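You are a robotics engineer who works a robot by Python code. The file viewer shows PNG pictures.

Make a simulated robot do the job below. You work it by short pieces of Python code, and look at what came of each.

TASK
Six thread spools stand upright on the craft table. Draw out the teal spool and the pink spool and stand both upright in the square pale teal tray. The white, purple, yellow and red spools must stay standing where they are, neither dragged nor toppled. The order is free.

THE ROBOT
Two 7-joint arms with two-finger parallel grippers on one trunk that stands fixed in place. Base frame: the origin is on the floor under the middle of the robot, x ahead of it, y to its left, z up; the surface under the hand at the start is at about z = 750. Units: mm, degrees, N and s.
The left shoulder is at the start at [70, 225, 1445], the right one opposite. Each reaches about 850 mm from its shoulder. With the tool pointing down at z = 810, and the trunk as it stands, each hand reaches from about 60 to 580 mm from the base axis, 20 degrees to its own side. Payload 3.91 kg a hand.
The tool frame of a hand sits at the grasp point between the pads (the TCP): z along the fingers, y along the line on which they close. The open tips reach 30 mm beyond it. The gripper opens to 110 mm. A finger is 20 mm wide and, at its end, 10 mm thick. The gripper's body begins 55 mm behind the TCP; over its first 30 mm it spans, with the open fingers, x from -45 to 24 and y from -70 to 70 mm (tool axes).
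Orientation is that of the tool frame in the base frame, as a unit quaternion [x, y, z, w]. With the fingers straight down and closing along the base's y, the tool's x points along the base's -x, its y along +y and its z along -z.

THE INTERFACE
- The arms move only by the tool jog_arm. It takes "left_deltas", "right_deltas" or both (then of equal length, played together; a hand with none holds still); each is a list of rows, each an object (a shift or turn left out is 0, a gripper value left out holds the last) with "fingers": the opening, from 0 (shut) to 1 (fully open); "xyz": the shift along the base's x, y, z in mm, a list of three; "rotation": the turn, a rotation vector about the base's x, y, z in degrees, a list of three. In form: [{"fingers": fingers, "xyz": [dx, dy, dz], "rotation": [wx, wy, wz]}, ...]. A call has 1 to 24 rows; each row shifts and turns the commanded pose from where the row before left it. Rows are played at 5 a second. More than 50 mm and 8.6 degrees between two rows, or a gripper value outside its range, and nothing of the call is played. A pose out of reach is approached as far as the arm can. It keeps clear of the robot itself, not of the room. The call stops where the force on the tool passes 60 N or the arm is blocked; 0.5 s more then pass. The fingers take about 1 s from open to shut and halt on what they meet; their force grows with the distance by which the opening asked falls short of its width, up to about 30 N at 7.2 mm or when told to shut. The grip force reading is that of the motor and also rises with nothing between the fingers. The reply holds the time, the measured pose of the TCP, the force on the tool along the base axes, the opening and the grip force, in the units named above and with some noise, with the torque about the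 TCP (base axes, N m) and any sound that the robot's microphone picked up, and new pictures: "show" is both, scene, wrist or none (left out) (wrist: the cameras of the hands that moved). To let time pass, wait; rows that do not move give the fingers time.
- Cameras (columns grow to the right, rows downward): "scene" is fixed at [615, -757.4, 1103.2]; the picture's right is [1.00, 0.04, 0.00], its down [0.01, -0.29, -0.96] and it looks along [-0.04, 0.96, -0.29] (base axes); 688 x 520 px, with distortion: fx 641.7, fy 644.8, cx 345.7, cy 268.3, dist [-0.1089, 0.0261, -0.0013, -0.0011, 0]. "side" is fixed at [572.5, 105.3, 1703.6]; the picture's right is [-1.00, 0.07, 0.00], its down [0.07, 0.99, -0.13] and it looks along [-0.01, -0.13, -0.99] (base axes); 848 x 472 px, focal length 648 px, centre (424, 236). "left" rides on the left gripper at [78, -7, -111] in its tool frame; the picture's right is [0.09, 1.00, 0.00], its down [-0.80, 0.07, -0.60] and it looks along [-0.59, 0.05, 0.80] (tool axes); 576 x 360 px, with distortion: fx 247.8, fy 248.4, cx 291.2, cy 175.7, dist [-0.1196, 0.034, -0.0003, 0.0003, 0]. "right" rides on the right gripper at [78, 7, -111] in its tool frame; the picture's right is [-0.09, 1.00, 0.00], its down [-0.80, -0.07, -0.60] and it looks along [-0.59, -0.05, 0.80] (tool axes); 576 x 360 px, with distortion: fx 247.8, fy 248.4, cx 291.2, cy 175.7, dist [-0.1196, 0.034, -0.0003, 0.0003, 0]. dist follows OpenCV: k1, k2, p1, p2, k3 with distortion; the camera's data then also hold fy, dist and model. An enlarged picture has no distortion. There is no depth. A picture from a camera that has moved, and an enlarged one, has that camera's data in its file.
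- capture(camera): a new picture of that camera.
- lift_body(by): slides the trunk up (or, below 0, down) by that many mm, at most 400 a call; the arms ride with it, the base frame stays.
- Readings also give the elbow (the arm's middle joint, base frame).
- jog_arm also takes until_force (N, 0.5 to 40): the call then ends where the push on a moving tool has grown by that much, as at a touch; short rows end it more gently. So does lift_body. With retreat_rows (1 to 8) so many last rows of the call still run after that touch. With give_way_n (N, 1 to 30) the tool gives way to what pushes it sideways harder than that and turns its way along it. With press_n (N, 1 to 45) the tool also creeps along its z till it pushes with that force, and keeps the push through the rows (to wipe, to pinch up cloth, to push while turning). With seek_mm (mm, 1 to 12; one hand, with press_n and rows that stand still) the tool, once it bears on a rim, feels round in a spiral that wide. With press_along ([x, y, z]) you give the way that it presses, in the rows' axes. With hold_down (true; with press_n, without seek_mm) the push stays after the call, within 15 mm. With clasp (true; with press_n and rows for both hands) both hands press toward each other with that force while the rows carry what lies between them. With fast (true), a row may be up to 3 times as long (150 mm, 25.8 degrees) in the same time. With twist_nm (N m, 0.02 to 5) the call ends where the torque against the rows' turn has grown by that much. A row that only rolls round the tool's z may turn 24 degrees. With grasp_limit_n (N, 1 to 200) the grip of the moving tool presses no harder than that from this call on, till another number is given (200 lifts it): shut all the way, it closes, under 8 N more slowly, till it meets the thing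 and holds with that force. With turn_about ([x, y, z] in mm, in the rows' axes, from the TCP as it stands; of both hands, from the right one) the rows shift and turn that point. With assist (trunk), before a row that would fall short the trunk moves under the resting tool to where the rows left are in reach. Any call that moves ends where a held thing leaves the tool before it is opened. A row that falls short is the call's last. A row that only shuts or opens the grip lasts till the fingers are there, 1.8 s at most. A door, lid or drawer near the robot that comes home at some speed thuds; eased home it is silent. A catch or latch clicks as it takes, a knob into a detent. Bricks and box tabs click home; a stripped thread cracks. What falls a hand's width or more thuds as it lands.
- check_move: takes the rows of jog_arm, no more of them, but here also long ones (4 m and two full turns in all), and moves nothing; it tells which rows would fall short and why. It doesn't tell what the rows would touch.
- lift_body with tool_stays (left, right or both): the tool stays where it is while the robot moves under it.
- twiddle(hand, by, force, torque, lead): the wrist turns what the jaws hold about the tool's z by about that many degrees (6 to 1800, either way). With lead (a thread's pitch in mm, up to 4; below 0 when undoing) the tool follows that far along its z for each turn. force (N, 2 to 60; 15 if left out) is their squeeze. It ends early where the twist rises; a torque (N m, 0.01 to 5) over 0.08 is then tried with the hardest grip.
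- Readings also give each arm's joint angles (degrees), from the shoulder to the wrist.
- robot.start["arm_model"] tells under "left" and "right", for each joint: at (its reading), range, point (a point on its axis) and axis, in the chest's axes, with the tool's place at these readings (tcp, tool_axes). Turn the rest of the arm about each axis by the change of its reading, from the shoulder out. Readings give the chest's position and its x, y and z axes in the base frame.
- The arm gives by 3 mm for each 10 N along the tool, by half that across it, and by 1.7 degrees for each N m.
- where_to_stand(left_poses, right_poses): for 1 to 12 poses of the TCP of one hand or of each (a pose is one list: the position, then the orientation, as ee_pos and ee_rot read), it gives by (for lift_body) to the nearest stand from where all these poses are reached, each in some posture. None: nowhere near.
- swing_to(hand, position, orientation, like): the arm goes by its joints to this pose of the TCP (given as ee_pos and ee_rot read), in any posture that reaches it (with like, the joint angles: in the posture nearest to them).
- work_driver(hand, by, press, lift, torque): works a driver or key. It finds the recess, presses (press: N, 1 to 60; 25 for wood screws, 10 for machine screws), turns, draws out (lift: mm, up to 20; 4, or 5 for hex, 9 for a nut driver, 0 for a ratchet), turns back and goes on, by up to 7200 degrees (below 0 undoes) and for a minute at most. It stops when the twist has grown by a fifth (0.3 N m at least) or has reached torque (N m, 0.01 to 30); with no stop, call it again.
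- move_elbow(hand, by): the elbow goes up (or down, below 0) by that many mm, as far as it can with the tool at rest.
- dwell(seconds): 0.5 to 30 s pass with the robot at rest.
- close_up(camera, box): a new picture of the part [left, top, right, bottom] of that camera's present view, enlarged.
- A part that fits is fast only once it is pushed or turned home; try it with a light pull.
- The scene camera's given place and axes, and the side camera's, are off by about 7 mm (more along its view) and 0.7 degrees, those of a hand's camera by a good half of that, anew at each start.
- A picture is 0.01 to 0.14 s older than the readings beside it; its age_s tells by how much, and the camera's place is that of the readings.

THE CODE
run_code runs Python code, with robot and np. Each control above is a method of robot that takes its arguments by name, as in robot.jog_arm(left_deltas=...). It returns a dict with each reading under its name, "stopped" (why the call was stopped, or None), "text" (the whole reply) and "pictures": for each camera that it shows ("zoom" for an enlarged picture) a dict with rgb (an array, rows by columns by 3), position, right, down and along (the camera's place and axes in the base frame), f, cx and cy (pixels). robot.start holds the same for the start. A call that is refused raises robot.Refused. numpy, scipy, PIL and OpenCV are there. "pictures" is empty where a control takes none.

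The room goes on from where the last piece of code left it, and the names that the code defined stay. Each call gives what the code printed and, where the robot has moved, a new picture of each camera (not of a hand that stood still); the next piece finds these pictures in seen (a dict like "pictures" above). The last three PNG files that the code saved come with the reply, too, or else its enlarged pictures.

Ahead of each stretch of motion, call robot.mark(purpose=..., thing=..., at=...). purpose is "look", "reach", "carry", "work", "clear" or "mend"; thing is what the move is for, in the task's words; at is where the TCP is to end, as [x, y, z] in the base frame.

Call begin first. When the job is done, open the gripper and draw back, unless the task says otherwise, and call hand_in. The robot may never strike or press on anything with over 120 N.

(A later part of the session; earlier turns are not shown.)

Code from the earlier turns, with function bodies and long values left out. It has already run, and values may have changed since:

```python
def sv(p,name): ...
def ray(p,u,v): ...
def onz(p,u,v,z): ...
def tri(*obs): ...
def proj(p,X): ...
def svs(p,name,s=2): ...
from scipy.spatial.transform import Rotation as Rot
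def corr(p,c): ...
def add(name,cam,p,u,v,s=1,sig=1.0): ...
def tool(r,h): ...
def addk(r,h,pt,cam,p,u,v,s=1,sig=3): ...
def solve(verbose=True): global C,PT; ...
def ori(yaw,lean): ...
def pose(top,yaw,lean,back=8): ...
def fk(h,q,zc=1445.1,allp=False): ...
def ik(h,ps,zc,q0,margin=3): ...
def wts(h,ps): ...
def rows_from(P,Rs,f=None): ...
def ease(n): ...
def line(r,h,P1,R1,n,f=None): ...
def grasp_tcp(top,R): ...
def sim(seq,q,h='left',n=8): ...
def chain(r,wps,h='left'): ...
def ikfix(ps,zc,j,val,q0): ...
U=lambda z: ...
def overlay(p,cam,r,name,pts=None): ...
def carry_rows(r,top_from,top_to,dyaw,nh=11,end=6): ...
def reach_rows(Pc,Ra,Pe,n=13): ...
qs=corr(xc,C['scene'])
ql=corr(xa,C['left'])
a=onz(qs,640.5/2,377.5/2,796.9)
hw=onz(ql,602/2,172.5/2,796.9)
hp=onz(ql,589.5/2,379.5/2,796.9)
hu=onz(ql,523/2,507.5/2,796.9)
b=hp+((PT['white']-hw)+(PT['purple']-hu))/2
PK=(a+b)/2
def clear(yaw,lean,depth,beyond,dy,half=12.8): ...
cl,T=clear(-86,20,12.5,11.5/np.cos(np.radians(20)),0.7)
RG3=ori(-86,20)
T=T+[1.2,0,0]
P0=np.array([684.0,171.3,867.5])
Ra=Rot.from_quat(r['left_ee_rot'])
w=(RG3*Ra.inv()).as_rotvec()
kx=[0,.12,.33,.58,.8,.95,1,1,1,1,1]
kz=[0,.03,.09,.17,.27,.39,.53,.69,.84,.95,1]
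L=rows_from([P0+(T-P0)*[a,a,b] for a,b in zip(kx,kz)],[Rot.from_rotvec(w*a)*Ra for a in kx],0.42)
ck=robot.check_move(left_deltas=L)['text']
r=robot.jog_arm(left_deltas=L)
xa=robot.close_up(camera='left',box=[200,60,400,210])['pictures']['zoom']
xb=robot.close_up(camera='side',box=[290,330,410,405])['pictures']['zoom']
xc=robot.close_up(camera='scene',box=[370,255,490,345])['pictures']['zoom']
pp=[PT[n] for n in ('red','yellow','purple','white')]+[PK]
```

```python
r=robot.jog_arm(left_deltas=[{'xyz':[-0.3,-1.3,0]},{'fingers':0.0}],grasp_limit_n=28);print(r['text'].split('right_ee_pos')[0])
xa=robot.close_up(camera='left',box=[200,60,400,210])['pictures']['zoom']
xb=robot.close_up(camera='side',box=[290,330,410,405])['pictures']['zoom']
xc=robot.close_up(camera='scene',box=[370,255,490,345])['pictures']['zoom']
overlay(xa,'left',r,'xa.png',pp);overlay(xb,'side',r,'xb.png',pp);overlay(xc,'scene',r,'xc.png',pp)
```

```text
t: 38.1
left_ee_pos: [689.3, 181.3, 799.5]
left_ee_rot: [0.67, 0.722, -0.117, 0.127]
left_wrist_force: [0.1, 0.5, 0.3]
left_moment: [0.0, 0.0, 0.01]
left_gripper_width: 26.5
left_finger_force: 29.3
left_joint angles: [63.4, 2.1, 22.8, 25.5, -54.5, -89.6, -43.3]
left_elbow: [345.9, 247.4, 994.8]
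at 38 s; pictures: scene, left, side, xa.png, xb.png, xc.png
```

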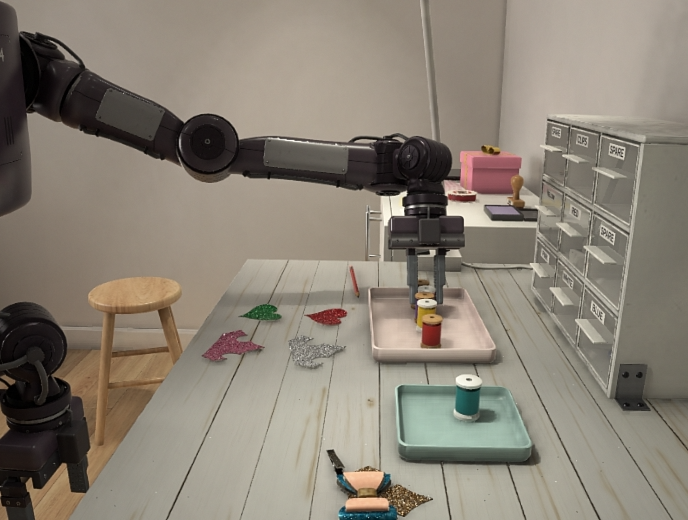

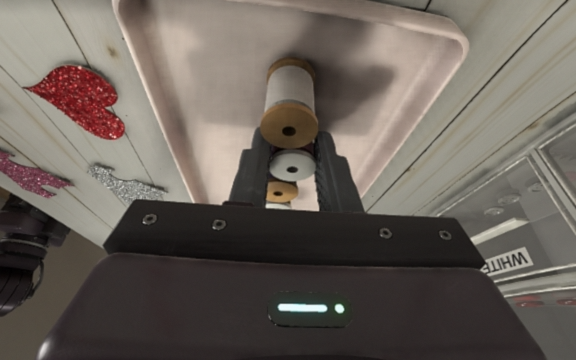

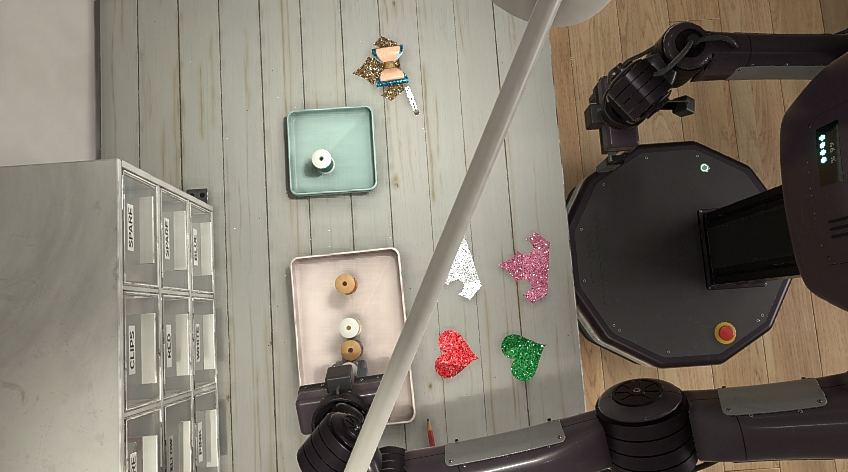

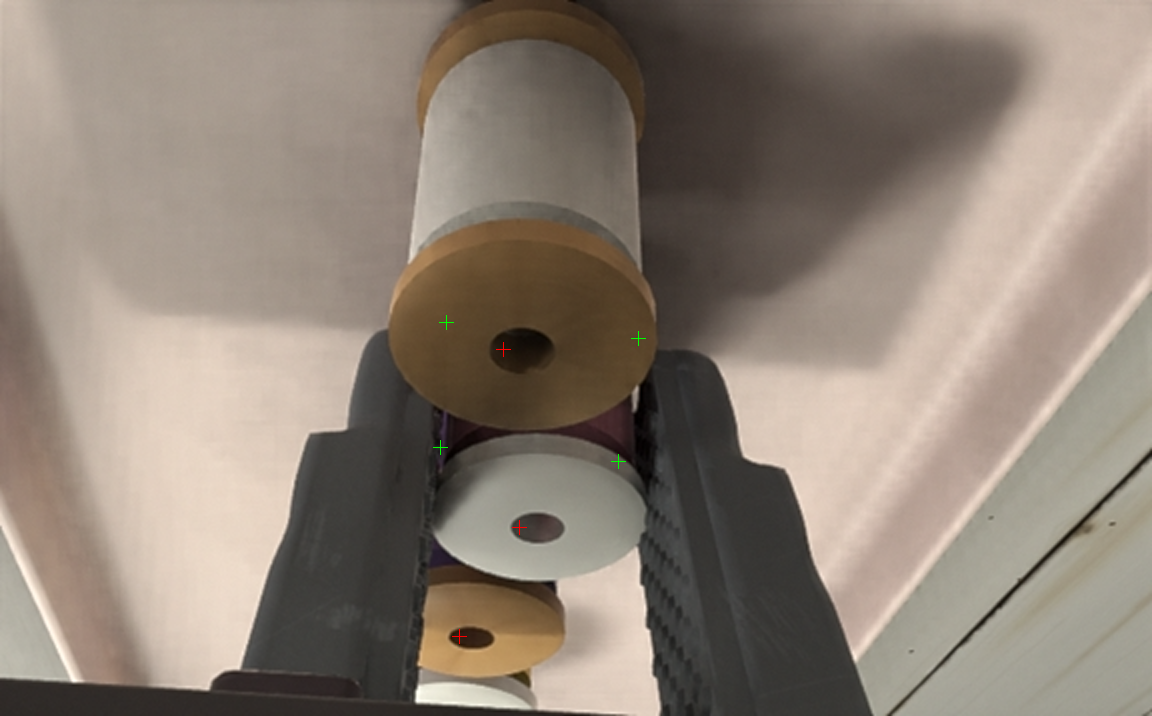

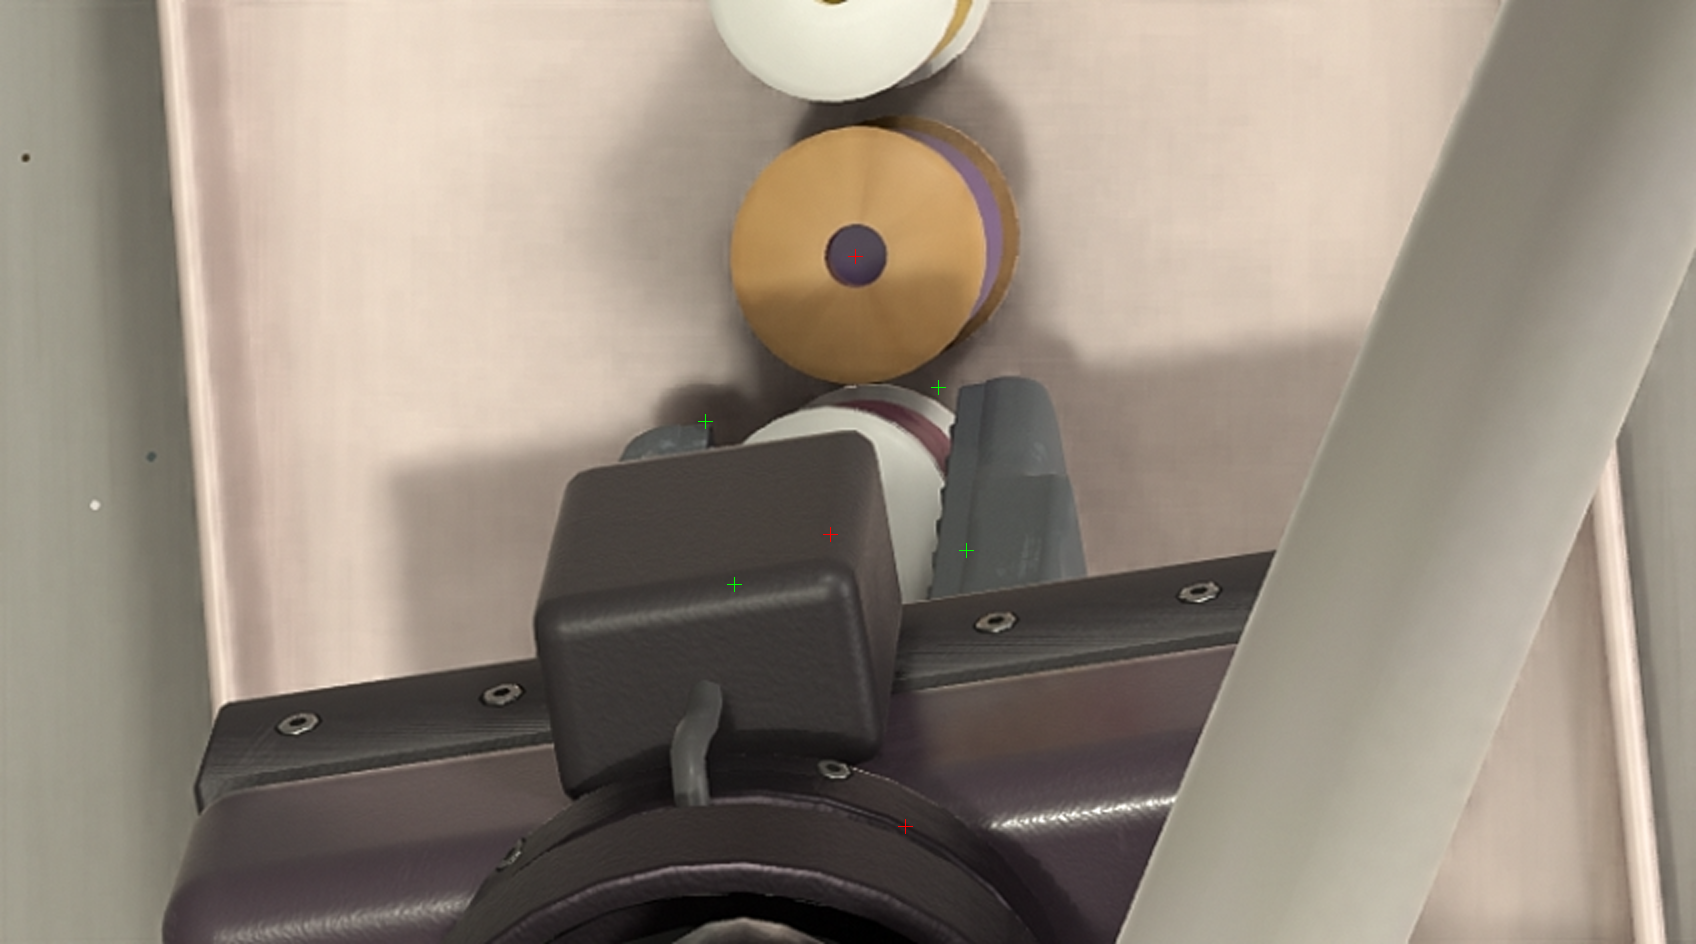

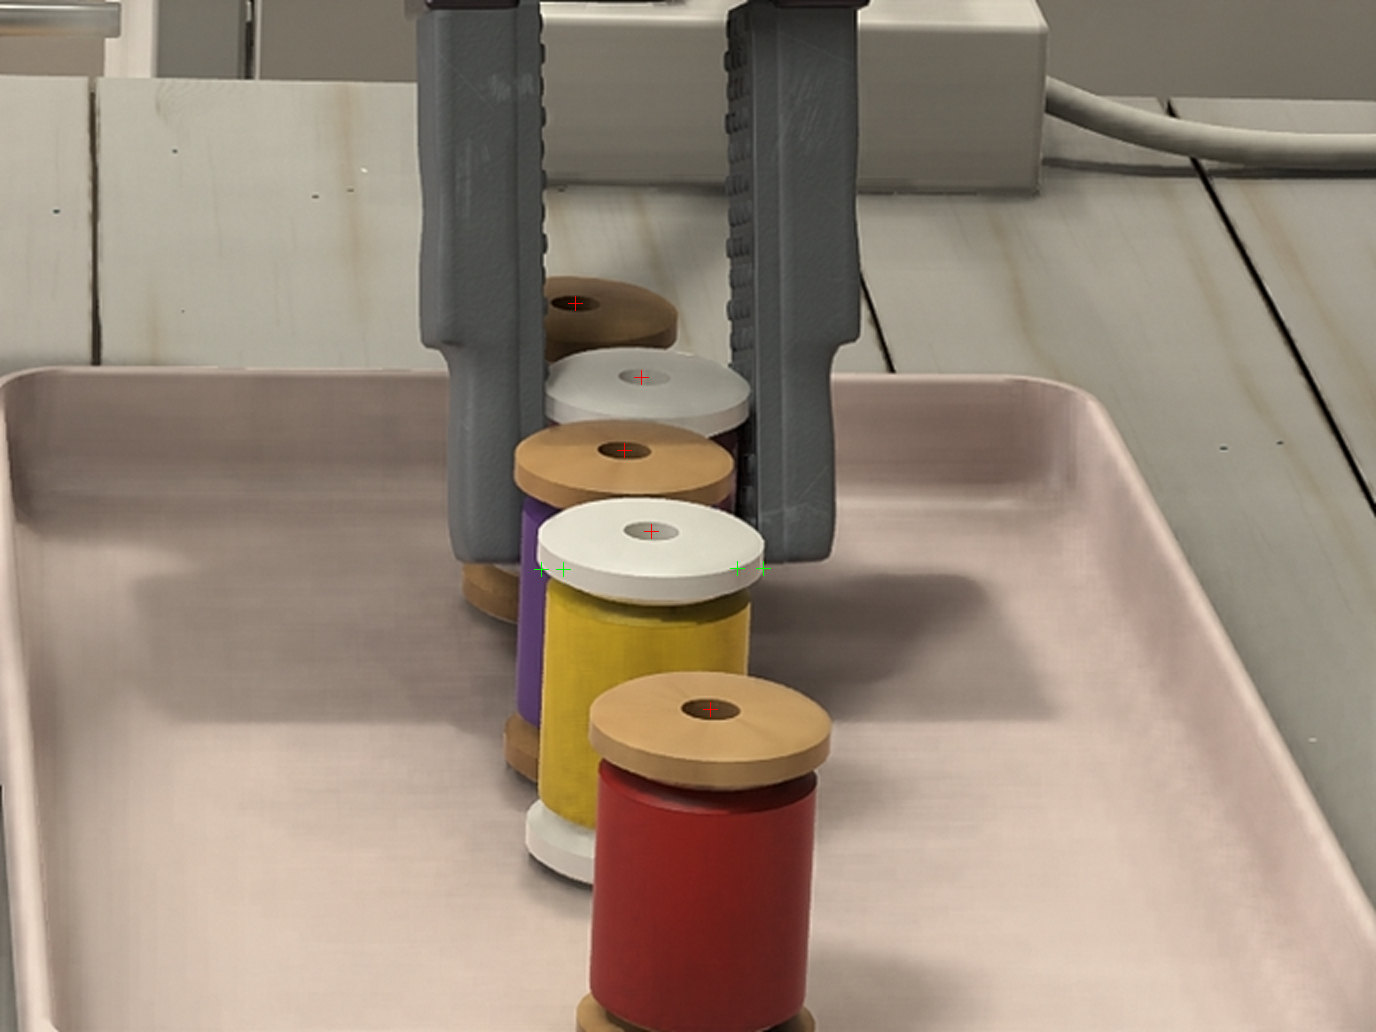

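```python
P0=np.array([689.0,181.3,800.3]);Ra=Rot.from_quat(r['left_ee_rot']);top=PK+[1.5,0,0];PB=np.array([666,-119,797.])
def carry2(dyaw,bow,nh=13):
    P1=np.array([PB[0],PB[1],top[2]])+Rot.from_euler('z',dyaw,degrees=True).apply(P0-top)
    P=[P0+U(z)+[0,min(0.5,z/20),0] for z in (0,4,10,18,27,36,45,53,60)];Rs=[Ra]*9
    s=ease(nh)[1:];zs=np.interp(np.linspace(0,1,nh),[0,.2,.5,.8,1],[64,66,61,47,32])
    for k,z in zip(s,zs):
        b=np.interp(k,[0,.04,.1,.18,.28,.5,.8,1],[0,.3,.68,.93,1,.85,.3,0])
        P.append(P0+(P1-P0)*k+U(z)+[-bow*b,0,0]);Rs.append(Rot.from_euler('z',dyaw*k,degrees=True)*Ra)
    for z in (20,11,5): P.append(P1+U(z));Rs.append(Rs[-1])
    return rows_from(P,Rs),P1,Rs[-1]
best=None
for dy,bow in ((48,30),(44,30),(48,15),(48,0)):
    L,P1,R1=carry2(dy,bow)
    ck=robot.check_move(left_deltas=L[:-1]+[{'xyz':[0,0,-14]}])['text'];print(dy,bow,len(L),ck[:150])
    if best is None and 'every' in ck: best=(L,P1,R1)
if best:
    L,P1,R1=best
    robot.mark(purpose='carry',thing='pink spool',at=[float(v) for v in P1])
    r=robot.jog_arm(left_deltas=L);print(r['text'].split('right_ee_pos')[0],r['stopped'],P1)
    print('rot err',np.degrees((Rot.from_quat(r['left_ee_rot'])*R1.inv()).as_rotvec()))
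    xb=robot.close_up(camera='side',box=[310,268,390,412])['pictures']['zoom']
    xc=robot.close_up(camera='scene',box=[380,345,540,465])['pictures']['zoom']
    overlay(xb,'side',r,'xb.png',pp[:4]);overlay(xc,'scene',r,'xc.png',[PB,PB-U(43)])
```

```text
48 30 24 left hand would fall short: row 15, 16, 17, 18, 19, 20, 21, 22, 23, 24 (row 15: the arm would meet the robot's body; short by 21.0 mm and 3.0 degrees;
44 30 24 left hand would fall short: row 15, 16, 17, 18, 19, 20, 21, 22, 23, 24 (row 15: the arm would meet the robot's body; short by 21.0 mm and 3.0 degrees;
48 15 24 left hand would fall short: row 15, 16, 17, 18, 19, 20, 21, 22, 23, 24 (row 15: the arm would meet the robot's body; short by 31.0 mm and 5.0 degrees;
48 0 24 every row is in reach
t: 44.7
left_ee_pos: [660.6, -115.0, 806.9]
left_ee_rot: [0.322, 0.931, -0.058, 0.164]
left_wrist_force: [0.1, 0.1, -1.0]
left_moment: [0.02, -0.01, 0.02]
left_gripper_width: 26.5
left_finger_force: 30.4
left_joint angles: [62.0, -18.0, -23.6, 31.3, -45.3, -67.2, 36.6]
left_elbow: [328.7, 124.6, 995.1]
 None [ 660.71384057 -114.78615672  800.3       ]
rot err [-0.24978504  0.01606163 -0.47247413]
at 45 s; pictures: scene, left, side, xb.png, xc.png
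```

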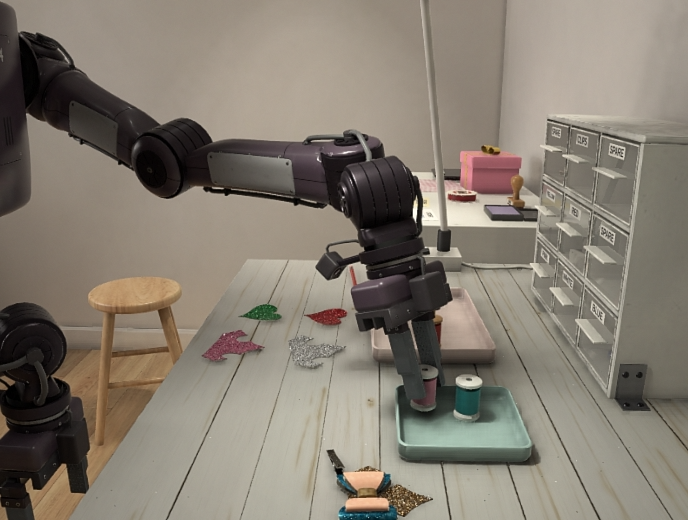

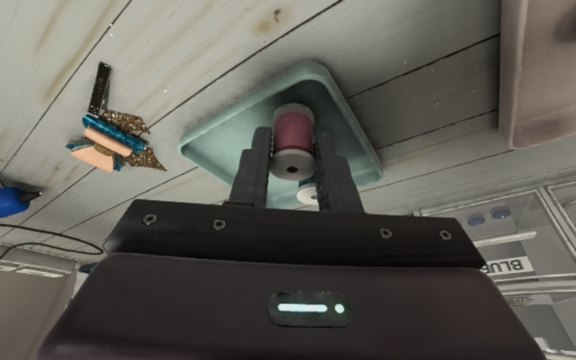

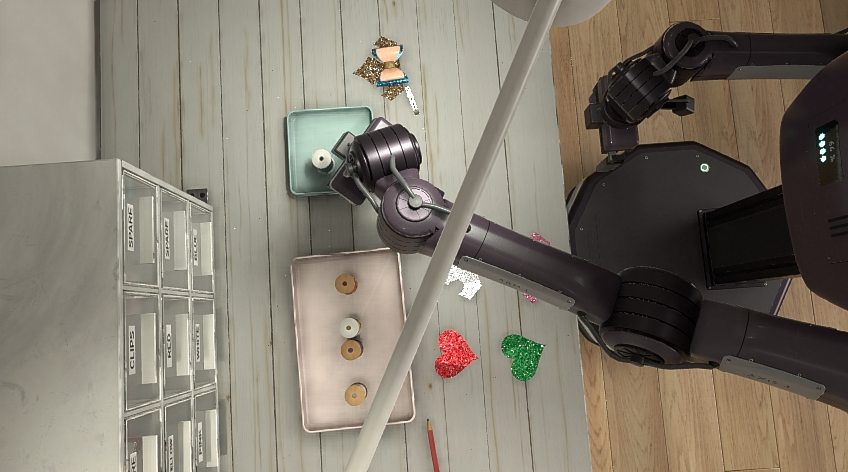

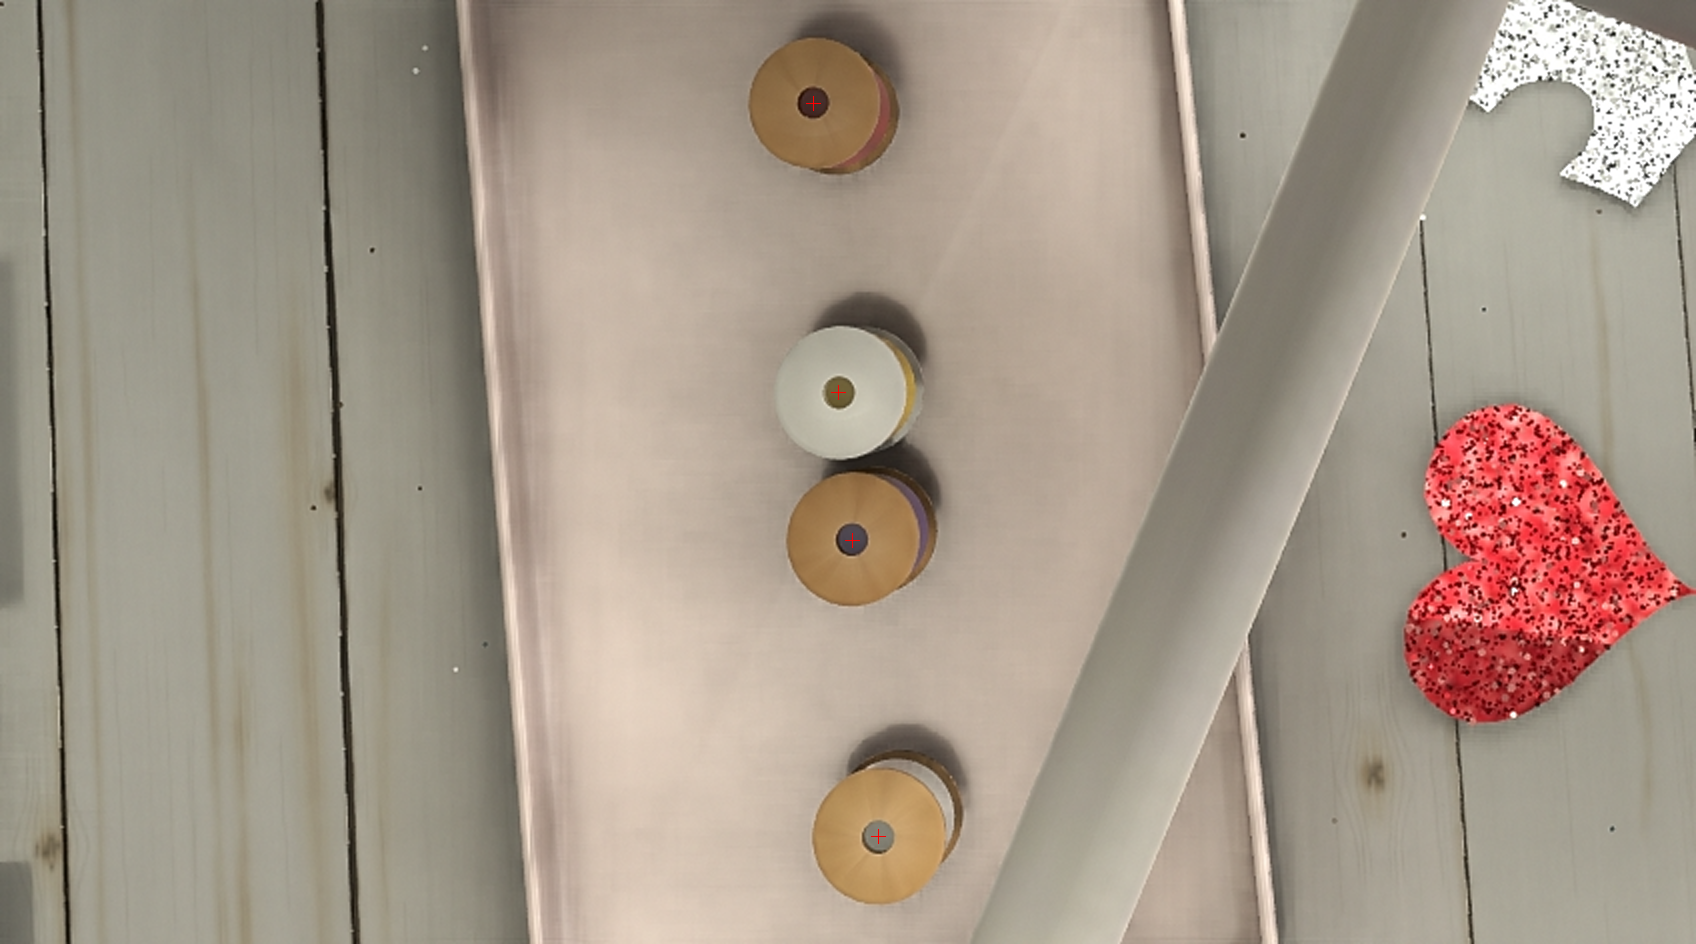

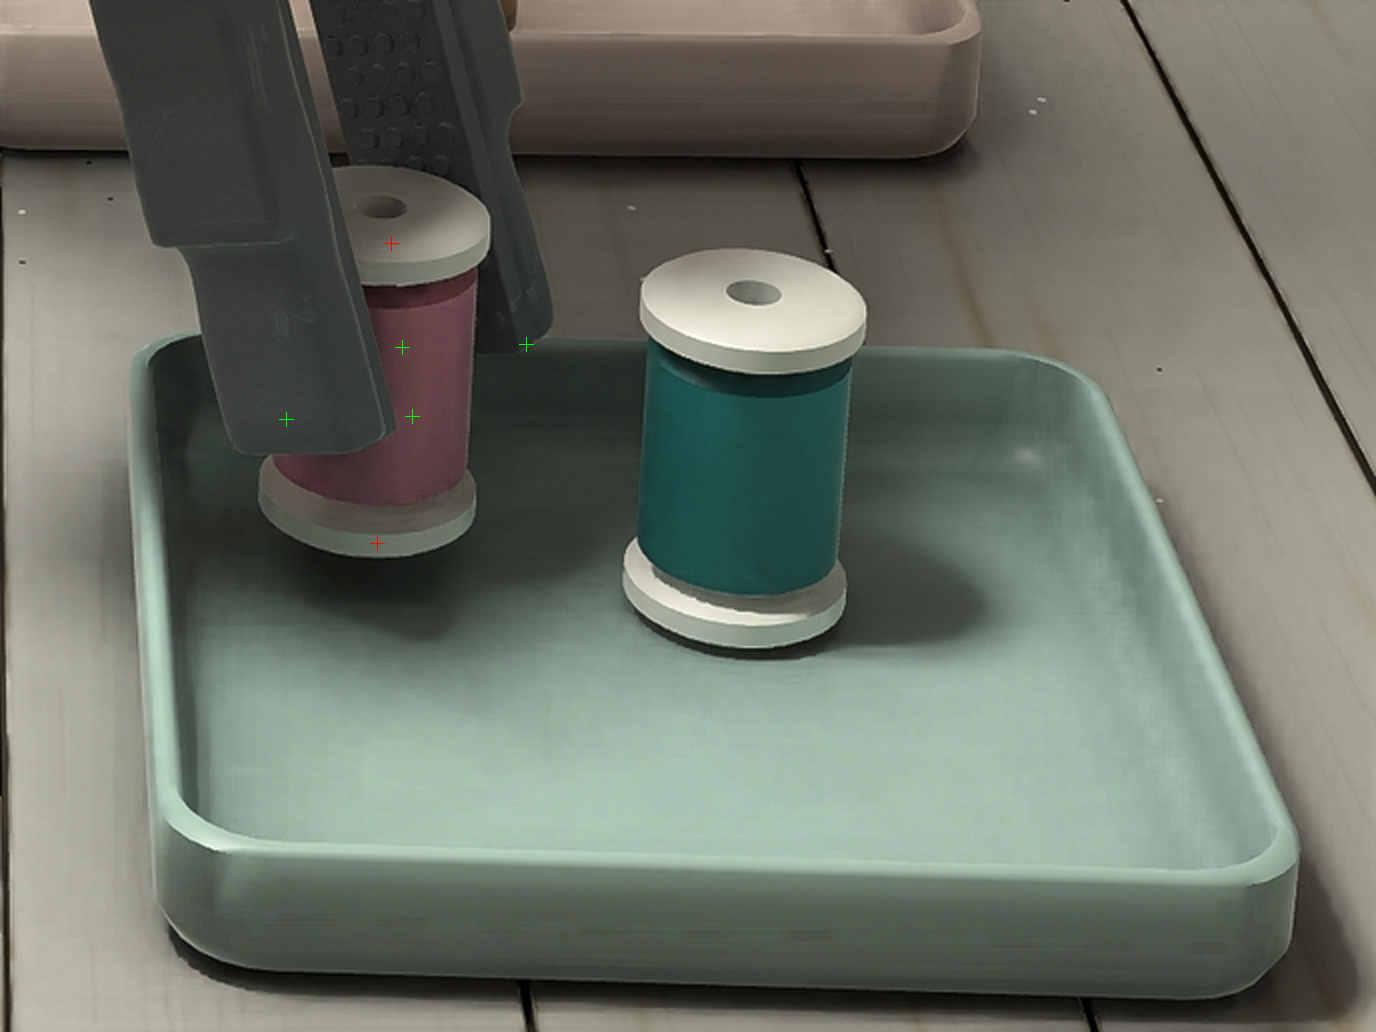

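```python
L=[{'xyz':[1.0,-1.0,-1.8]},{'xyz':[0.8,-0.8,-1.5]}]+[{'xyz':[0,0,-d]} for d in (1.2,1,0.8,0.8,0.8,0.8)]
print(robot.check_move(left_deltas=L)['text'])
r=robot.jog_arm(left_deltas=L,until_force=2.0);print(r['text'].split('right_ee_pos')[0],r['stopped'])
xc=robot.close_up(camera='scene',box=[380,345,540,465])['pictures']['zoom'];overlay(xc,'scene',r,'xc.png',[PB+[0.8,-1.5,0],PB+[0.8,-1.5,-43]])
xa=robot.close_up(camera='left',box=[190,50,410,210])['pictures']['zoom'];svs(xa,'xa.png')
```

```text
every row is in reach
t: 46.9
left_ee_pos: [661.7, -118.1, 800.4]
left_ee_rot: [0.322, 0.931, -0.057, 0.163]
left_wrist_force: [-0.7, 0.0, 0.5]
left_moment: [0.01, 0.02, 0.03]
left_gripper_width: 26.5
left_finger_force: 30.2
left_joint angles: [62.3, -18.3, -24.2, 29.6, -43.7, -65.9, 35.4]
left_elbow: [328.5, 123.0, 995.0]
 stopped in row 8 (left hand): the force on the tool changed by as much as was asked; the commanded pose now lies on the row's line, as far along as the tool got
at 47 s; pictures: scene, left, side, xc.png, xa.png
```

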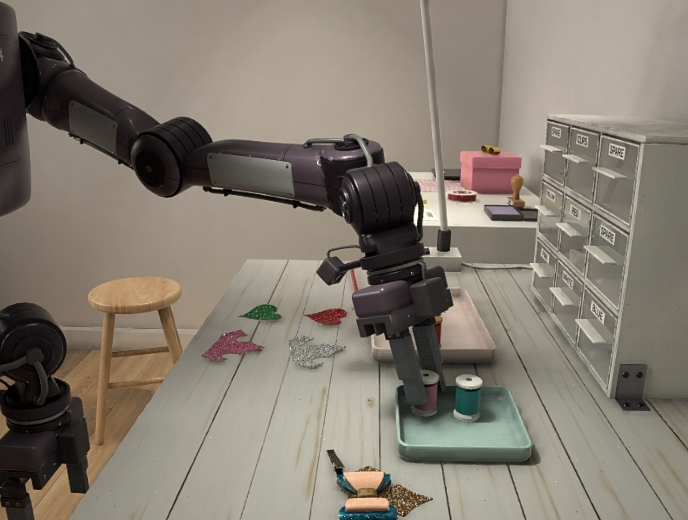

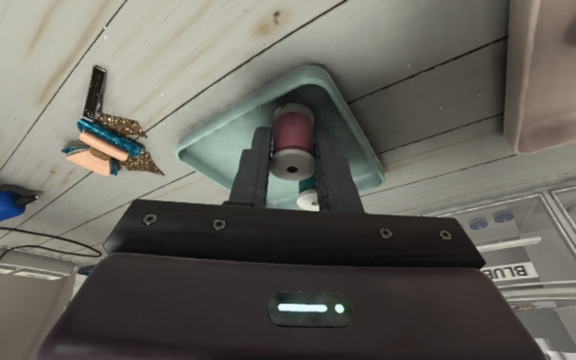

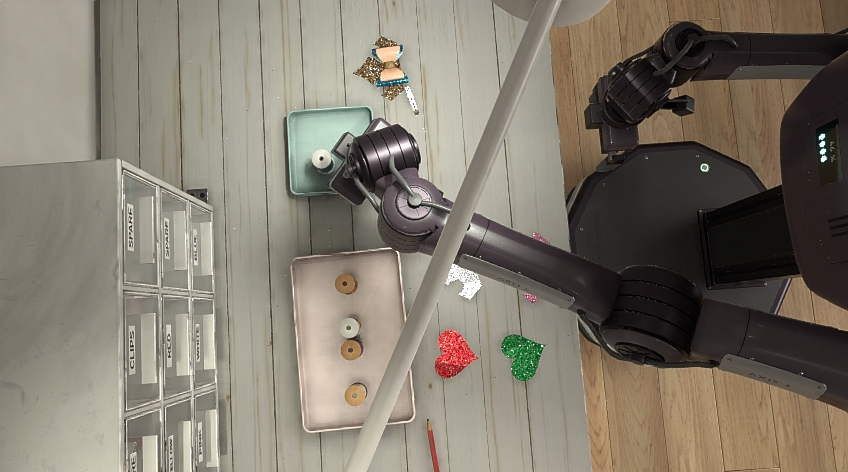

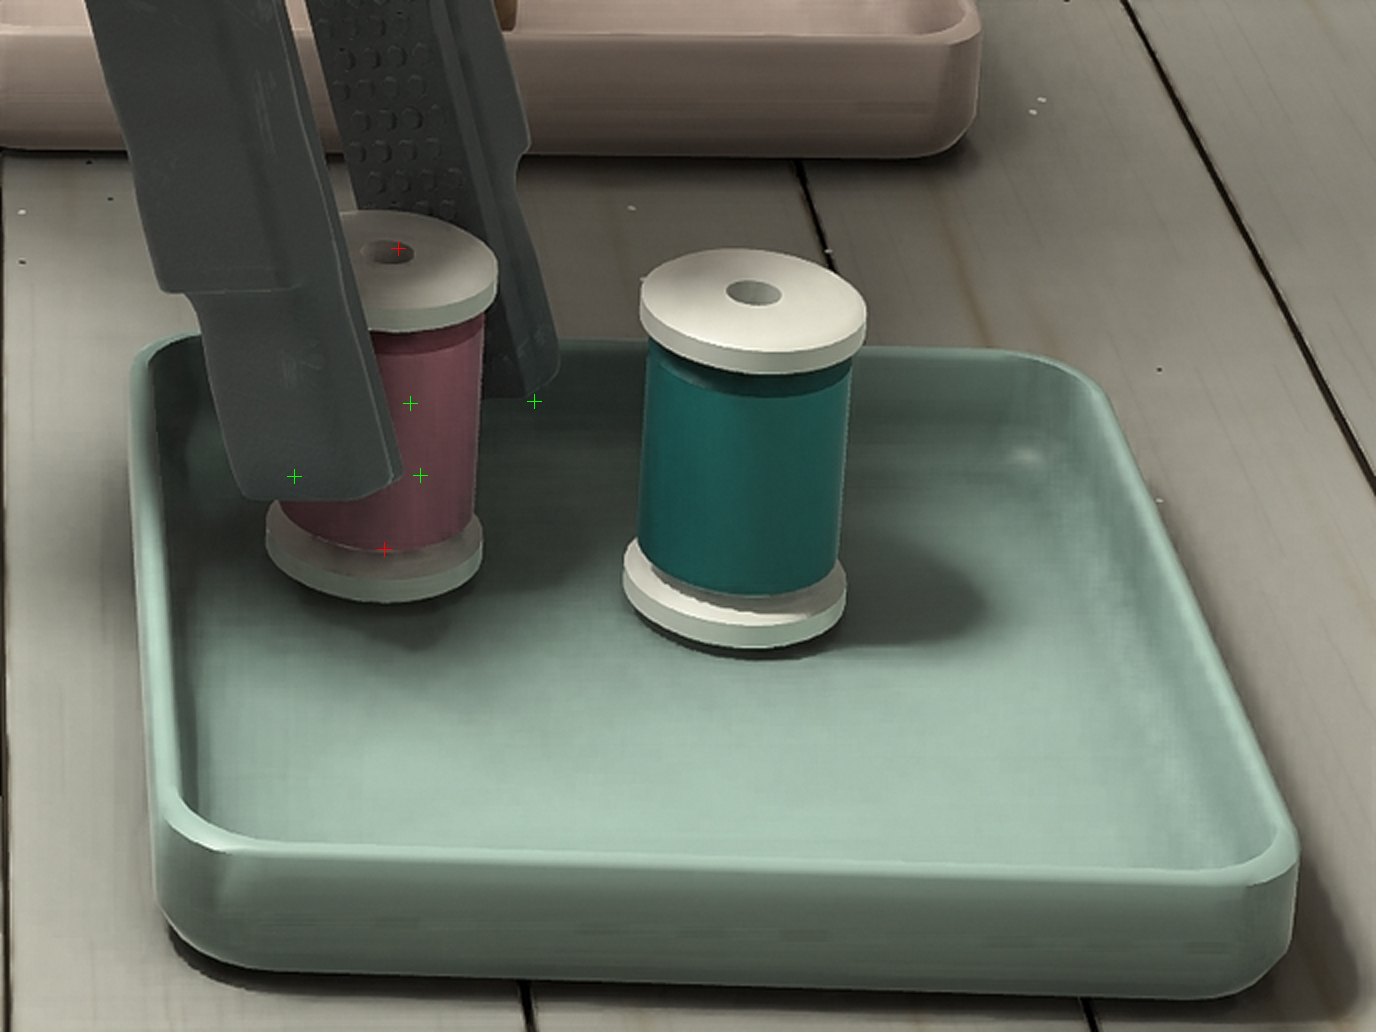

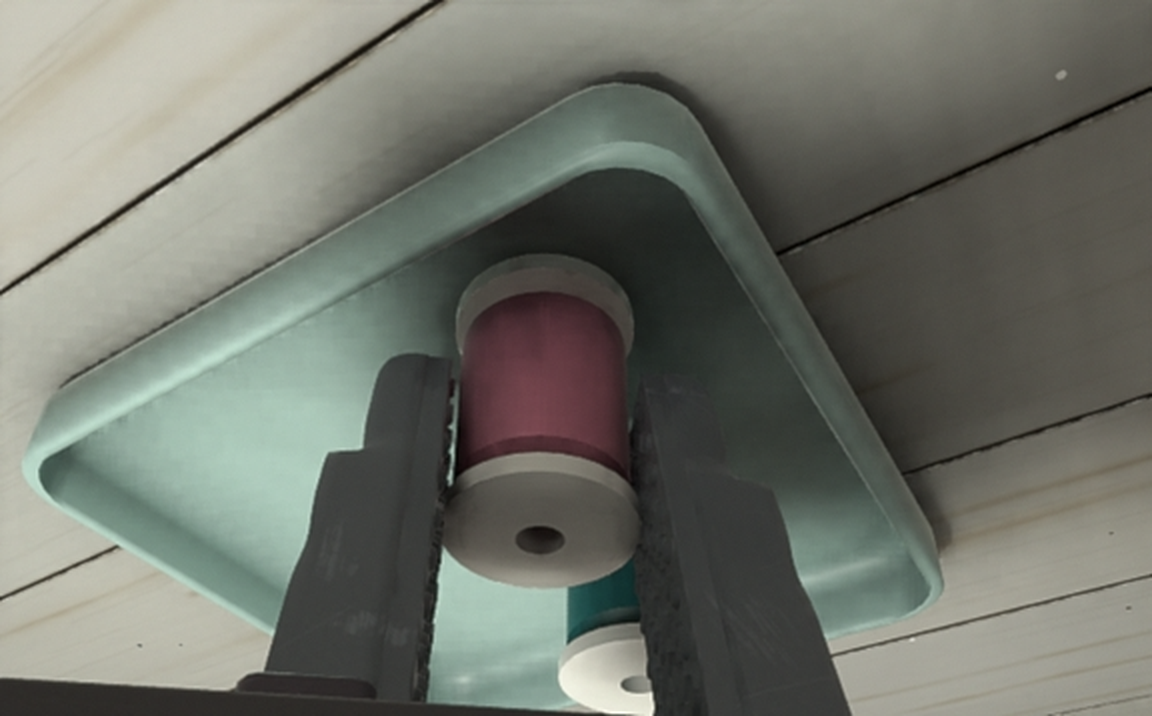

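```python
done=False
for tail in ([(-9,12,25),(-10,18,22),(-8,18,16),(-4,10,8)],[(-4,12,25),(-3,18,22),(0,18,16),(0,10,8)],[(0,10,25),(2,14,20),(2,10,10)]):
    L=[{'fingers':0.37}]+[{'xyz':list(v)} for v in [(-1.5,1.2,9),(-4,3,18),(-6,5,24)]]+[{'xyz':list(v),'fingers':1.0} for v in tail]
    ck=robot.check_move(left_deltas=L)['text'];print(ck[:150])
    if 'every' in ck:
        E=np.array(r['left_ee_pos'])+np.sum([x.get('xyz',[0,0,0]) for x in L],axis=0)
        robot.mark(purpose='clear',thing='pink spool',at=[float(v) for v in E])
        r=robot.jog_arm(left_deltas=L);print(r['text'].split('right_ee_pos')[0],r['stopped']);break
xb=robot.close_up(camera='side',box=[310,268,390,412])['pictures']['zoom'];overlay(xb,'side',r,'xb.png',pp[:4])
xc=robot.close_up(camera='scene',box=[340,265,560,470])['pictures']['zoom'];svs(xc,'xc.png')
```

```text
every row is in reach
t: 52.5
left_ee_pos: [618.1, -47.8, 922.4]
left_ee_rot: [0.32, 0.932, -0.054, 0.164]
left_wrist_force: [-0.1, 0.6, -0.1]
left_moment: [0.02, 0.03, 0.02]
left_gripper_width: 109.9
left_finger_force: 0.1
left_joint angles: [105.4, 4.2, -104.4, 64.2, -66.0, 11.1, 116.1]
left_elbow: [361.1, 227.9, 1188.2]
 None
at 53 s; pictures: scene, left, side, xb.png, xc.png
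```

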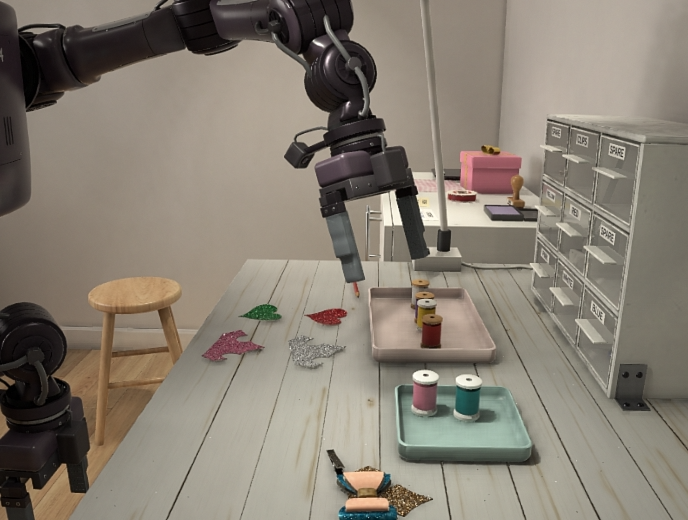

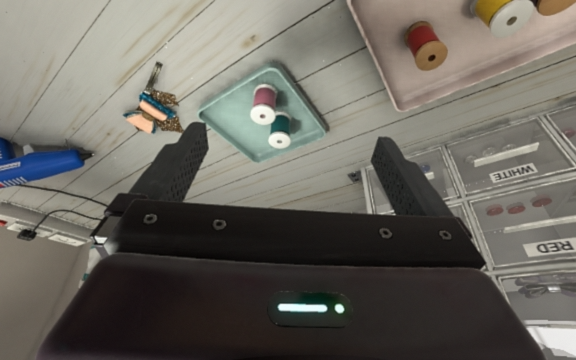

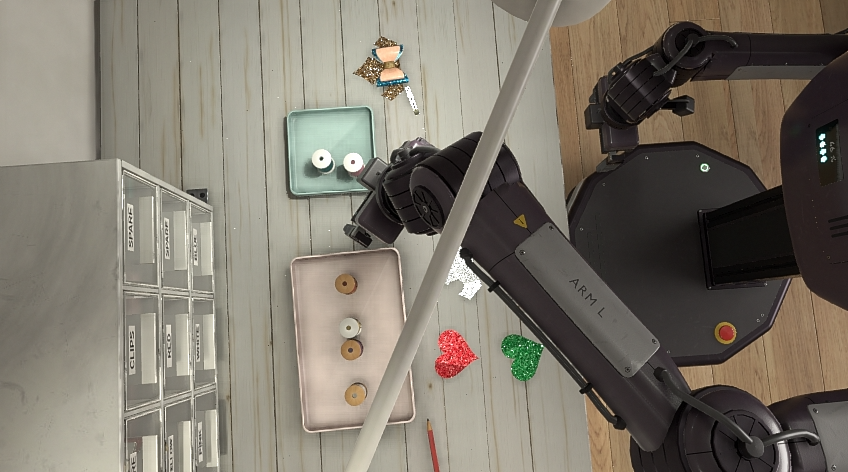

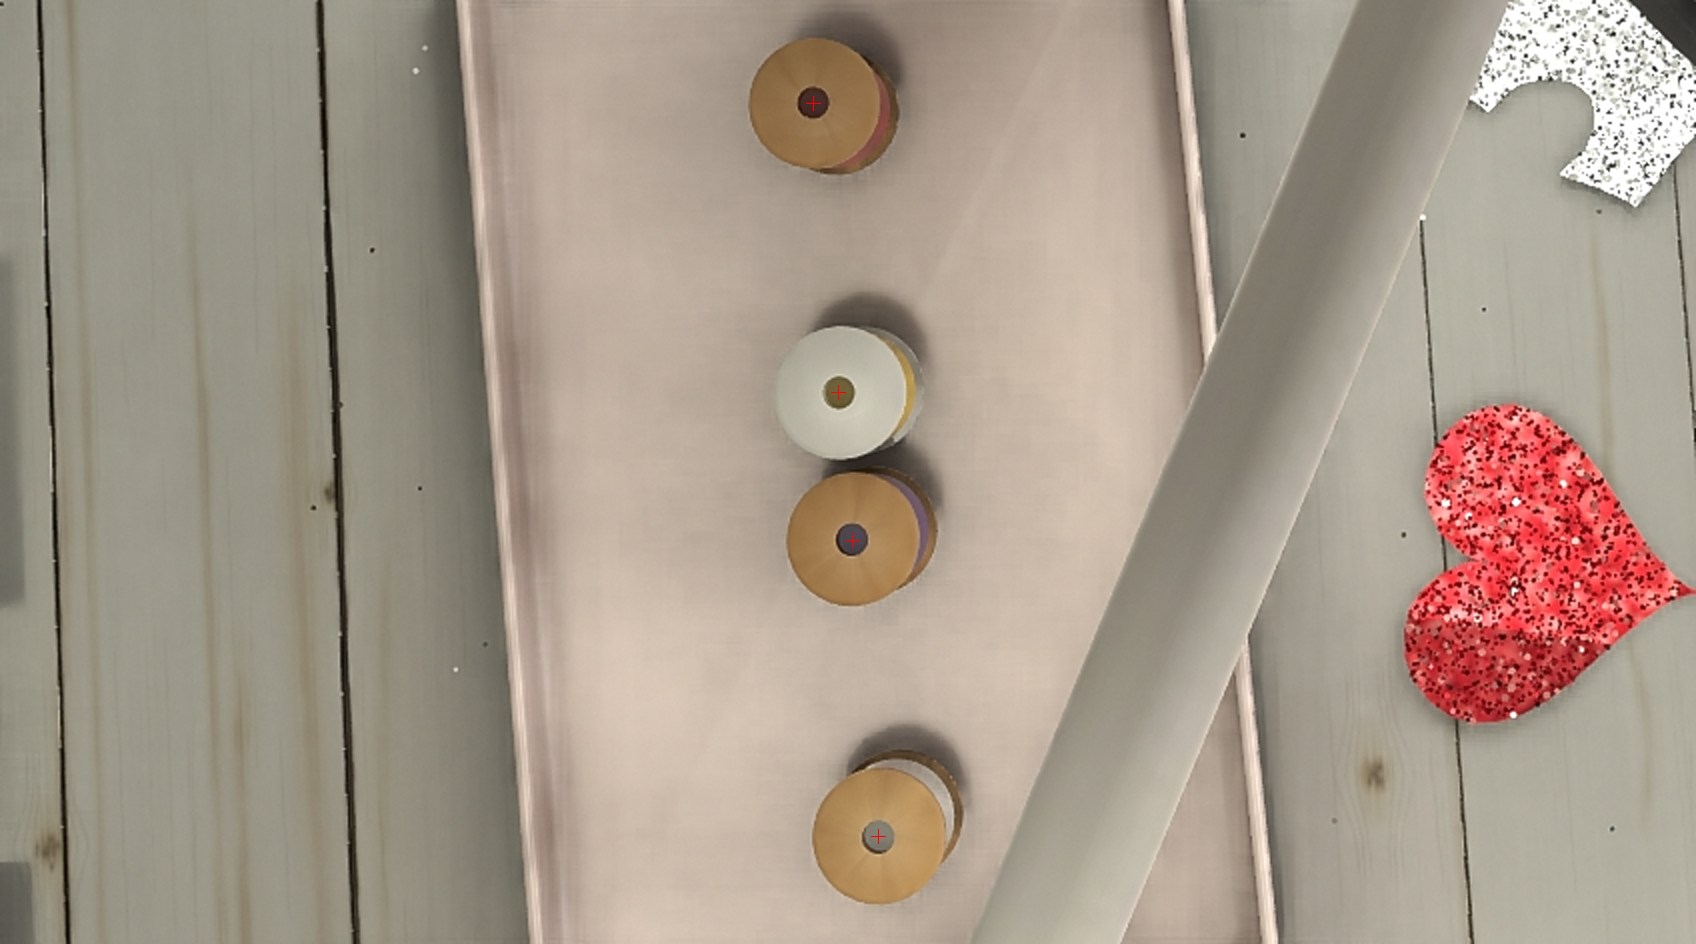

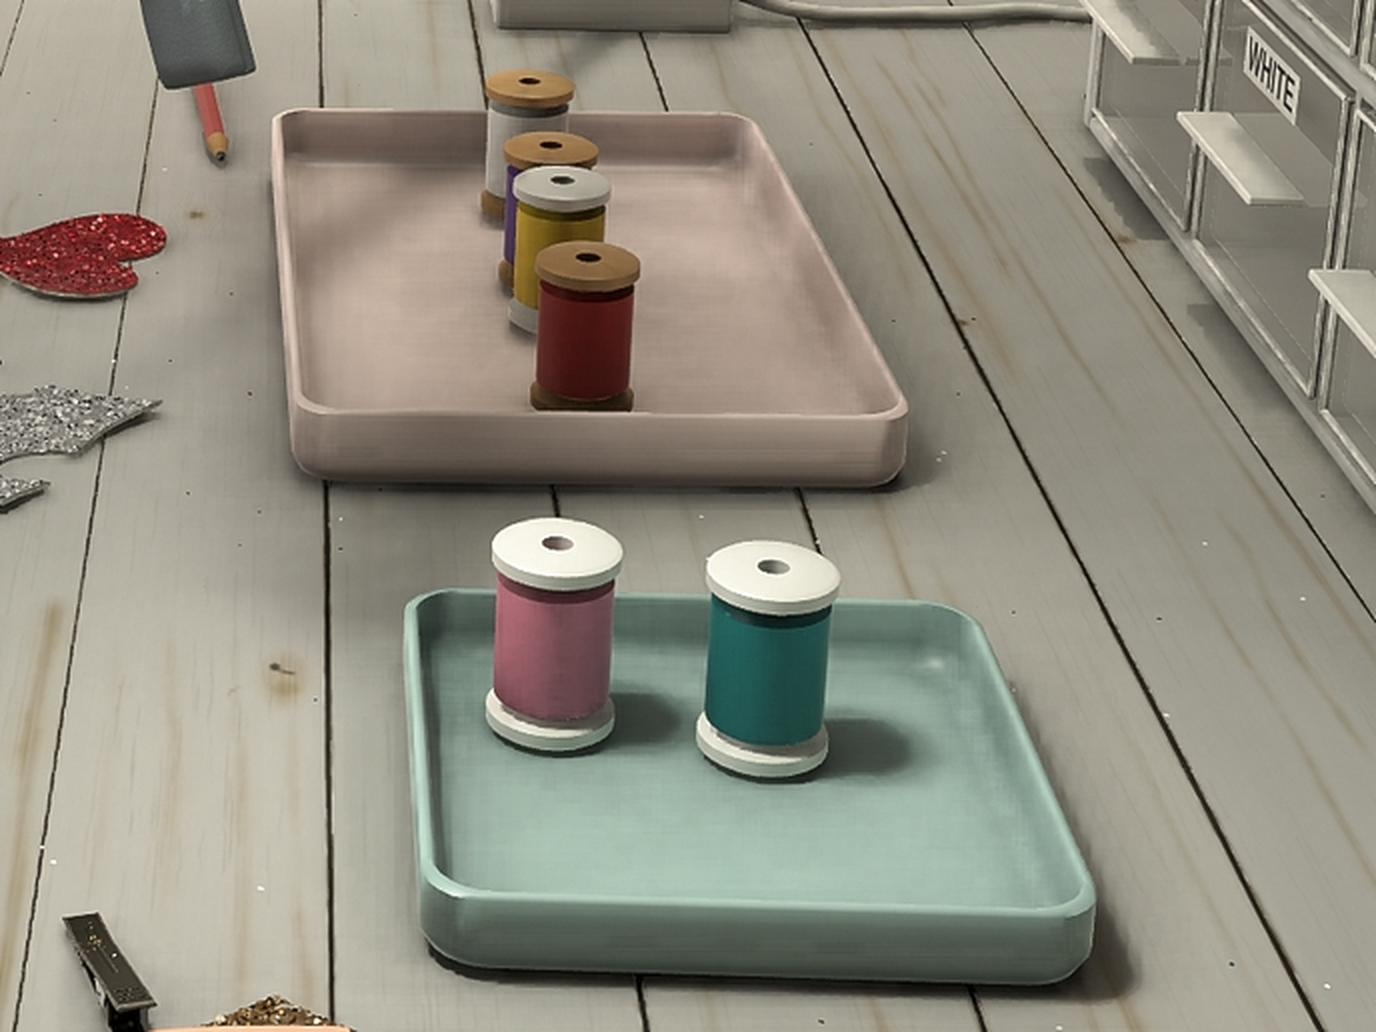

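Request:
hand_in()

```text
Handed in.
```

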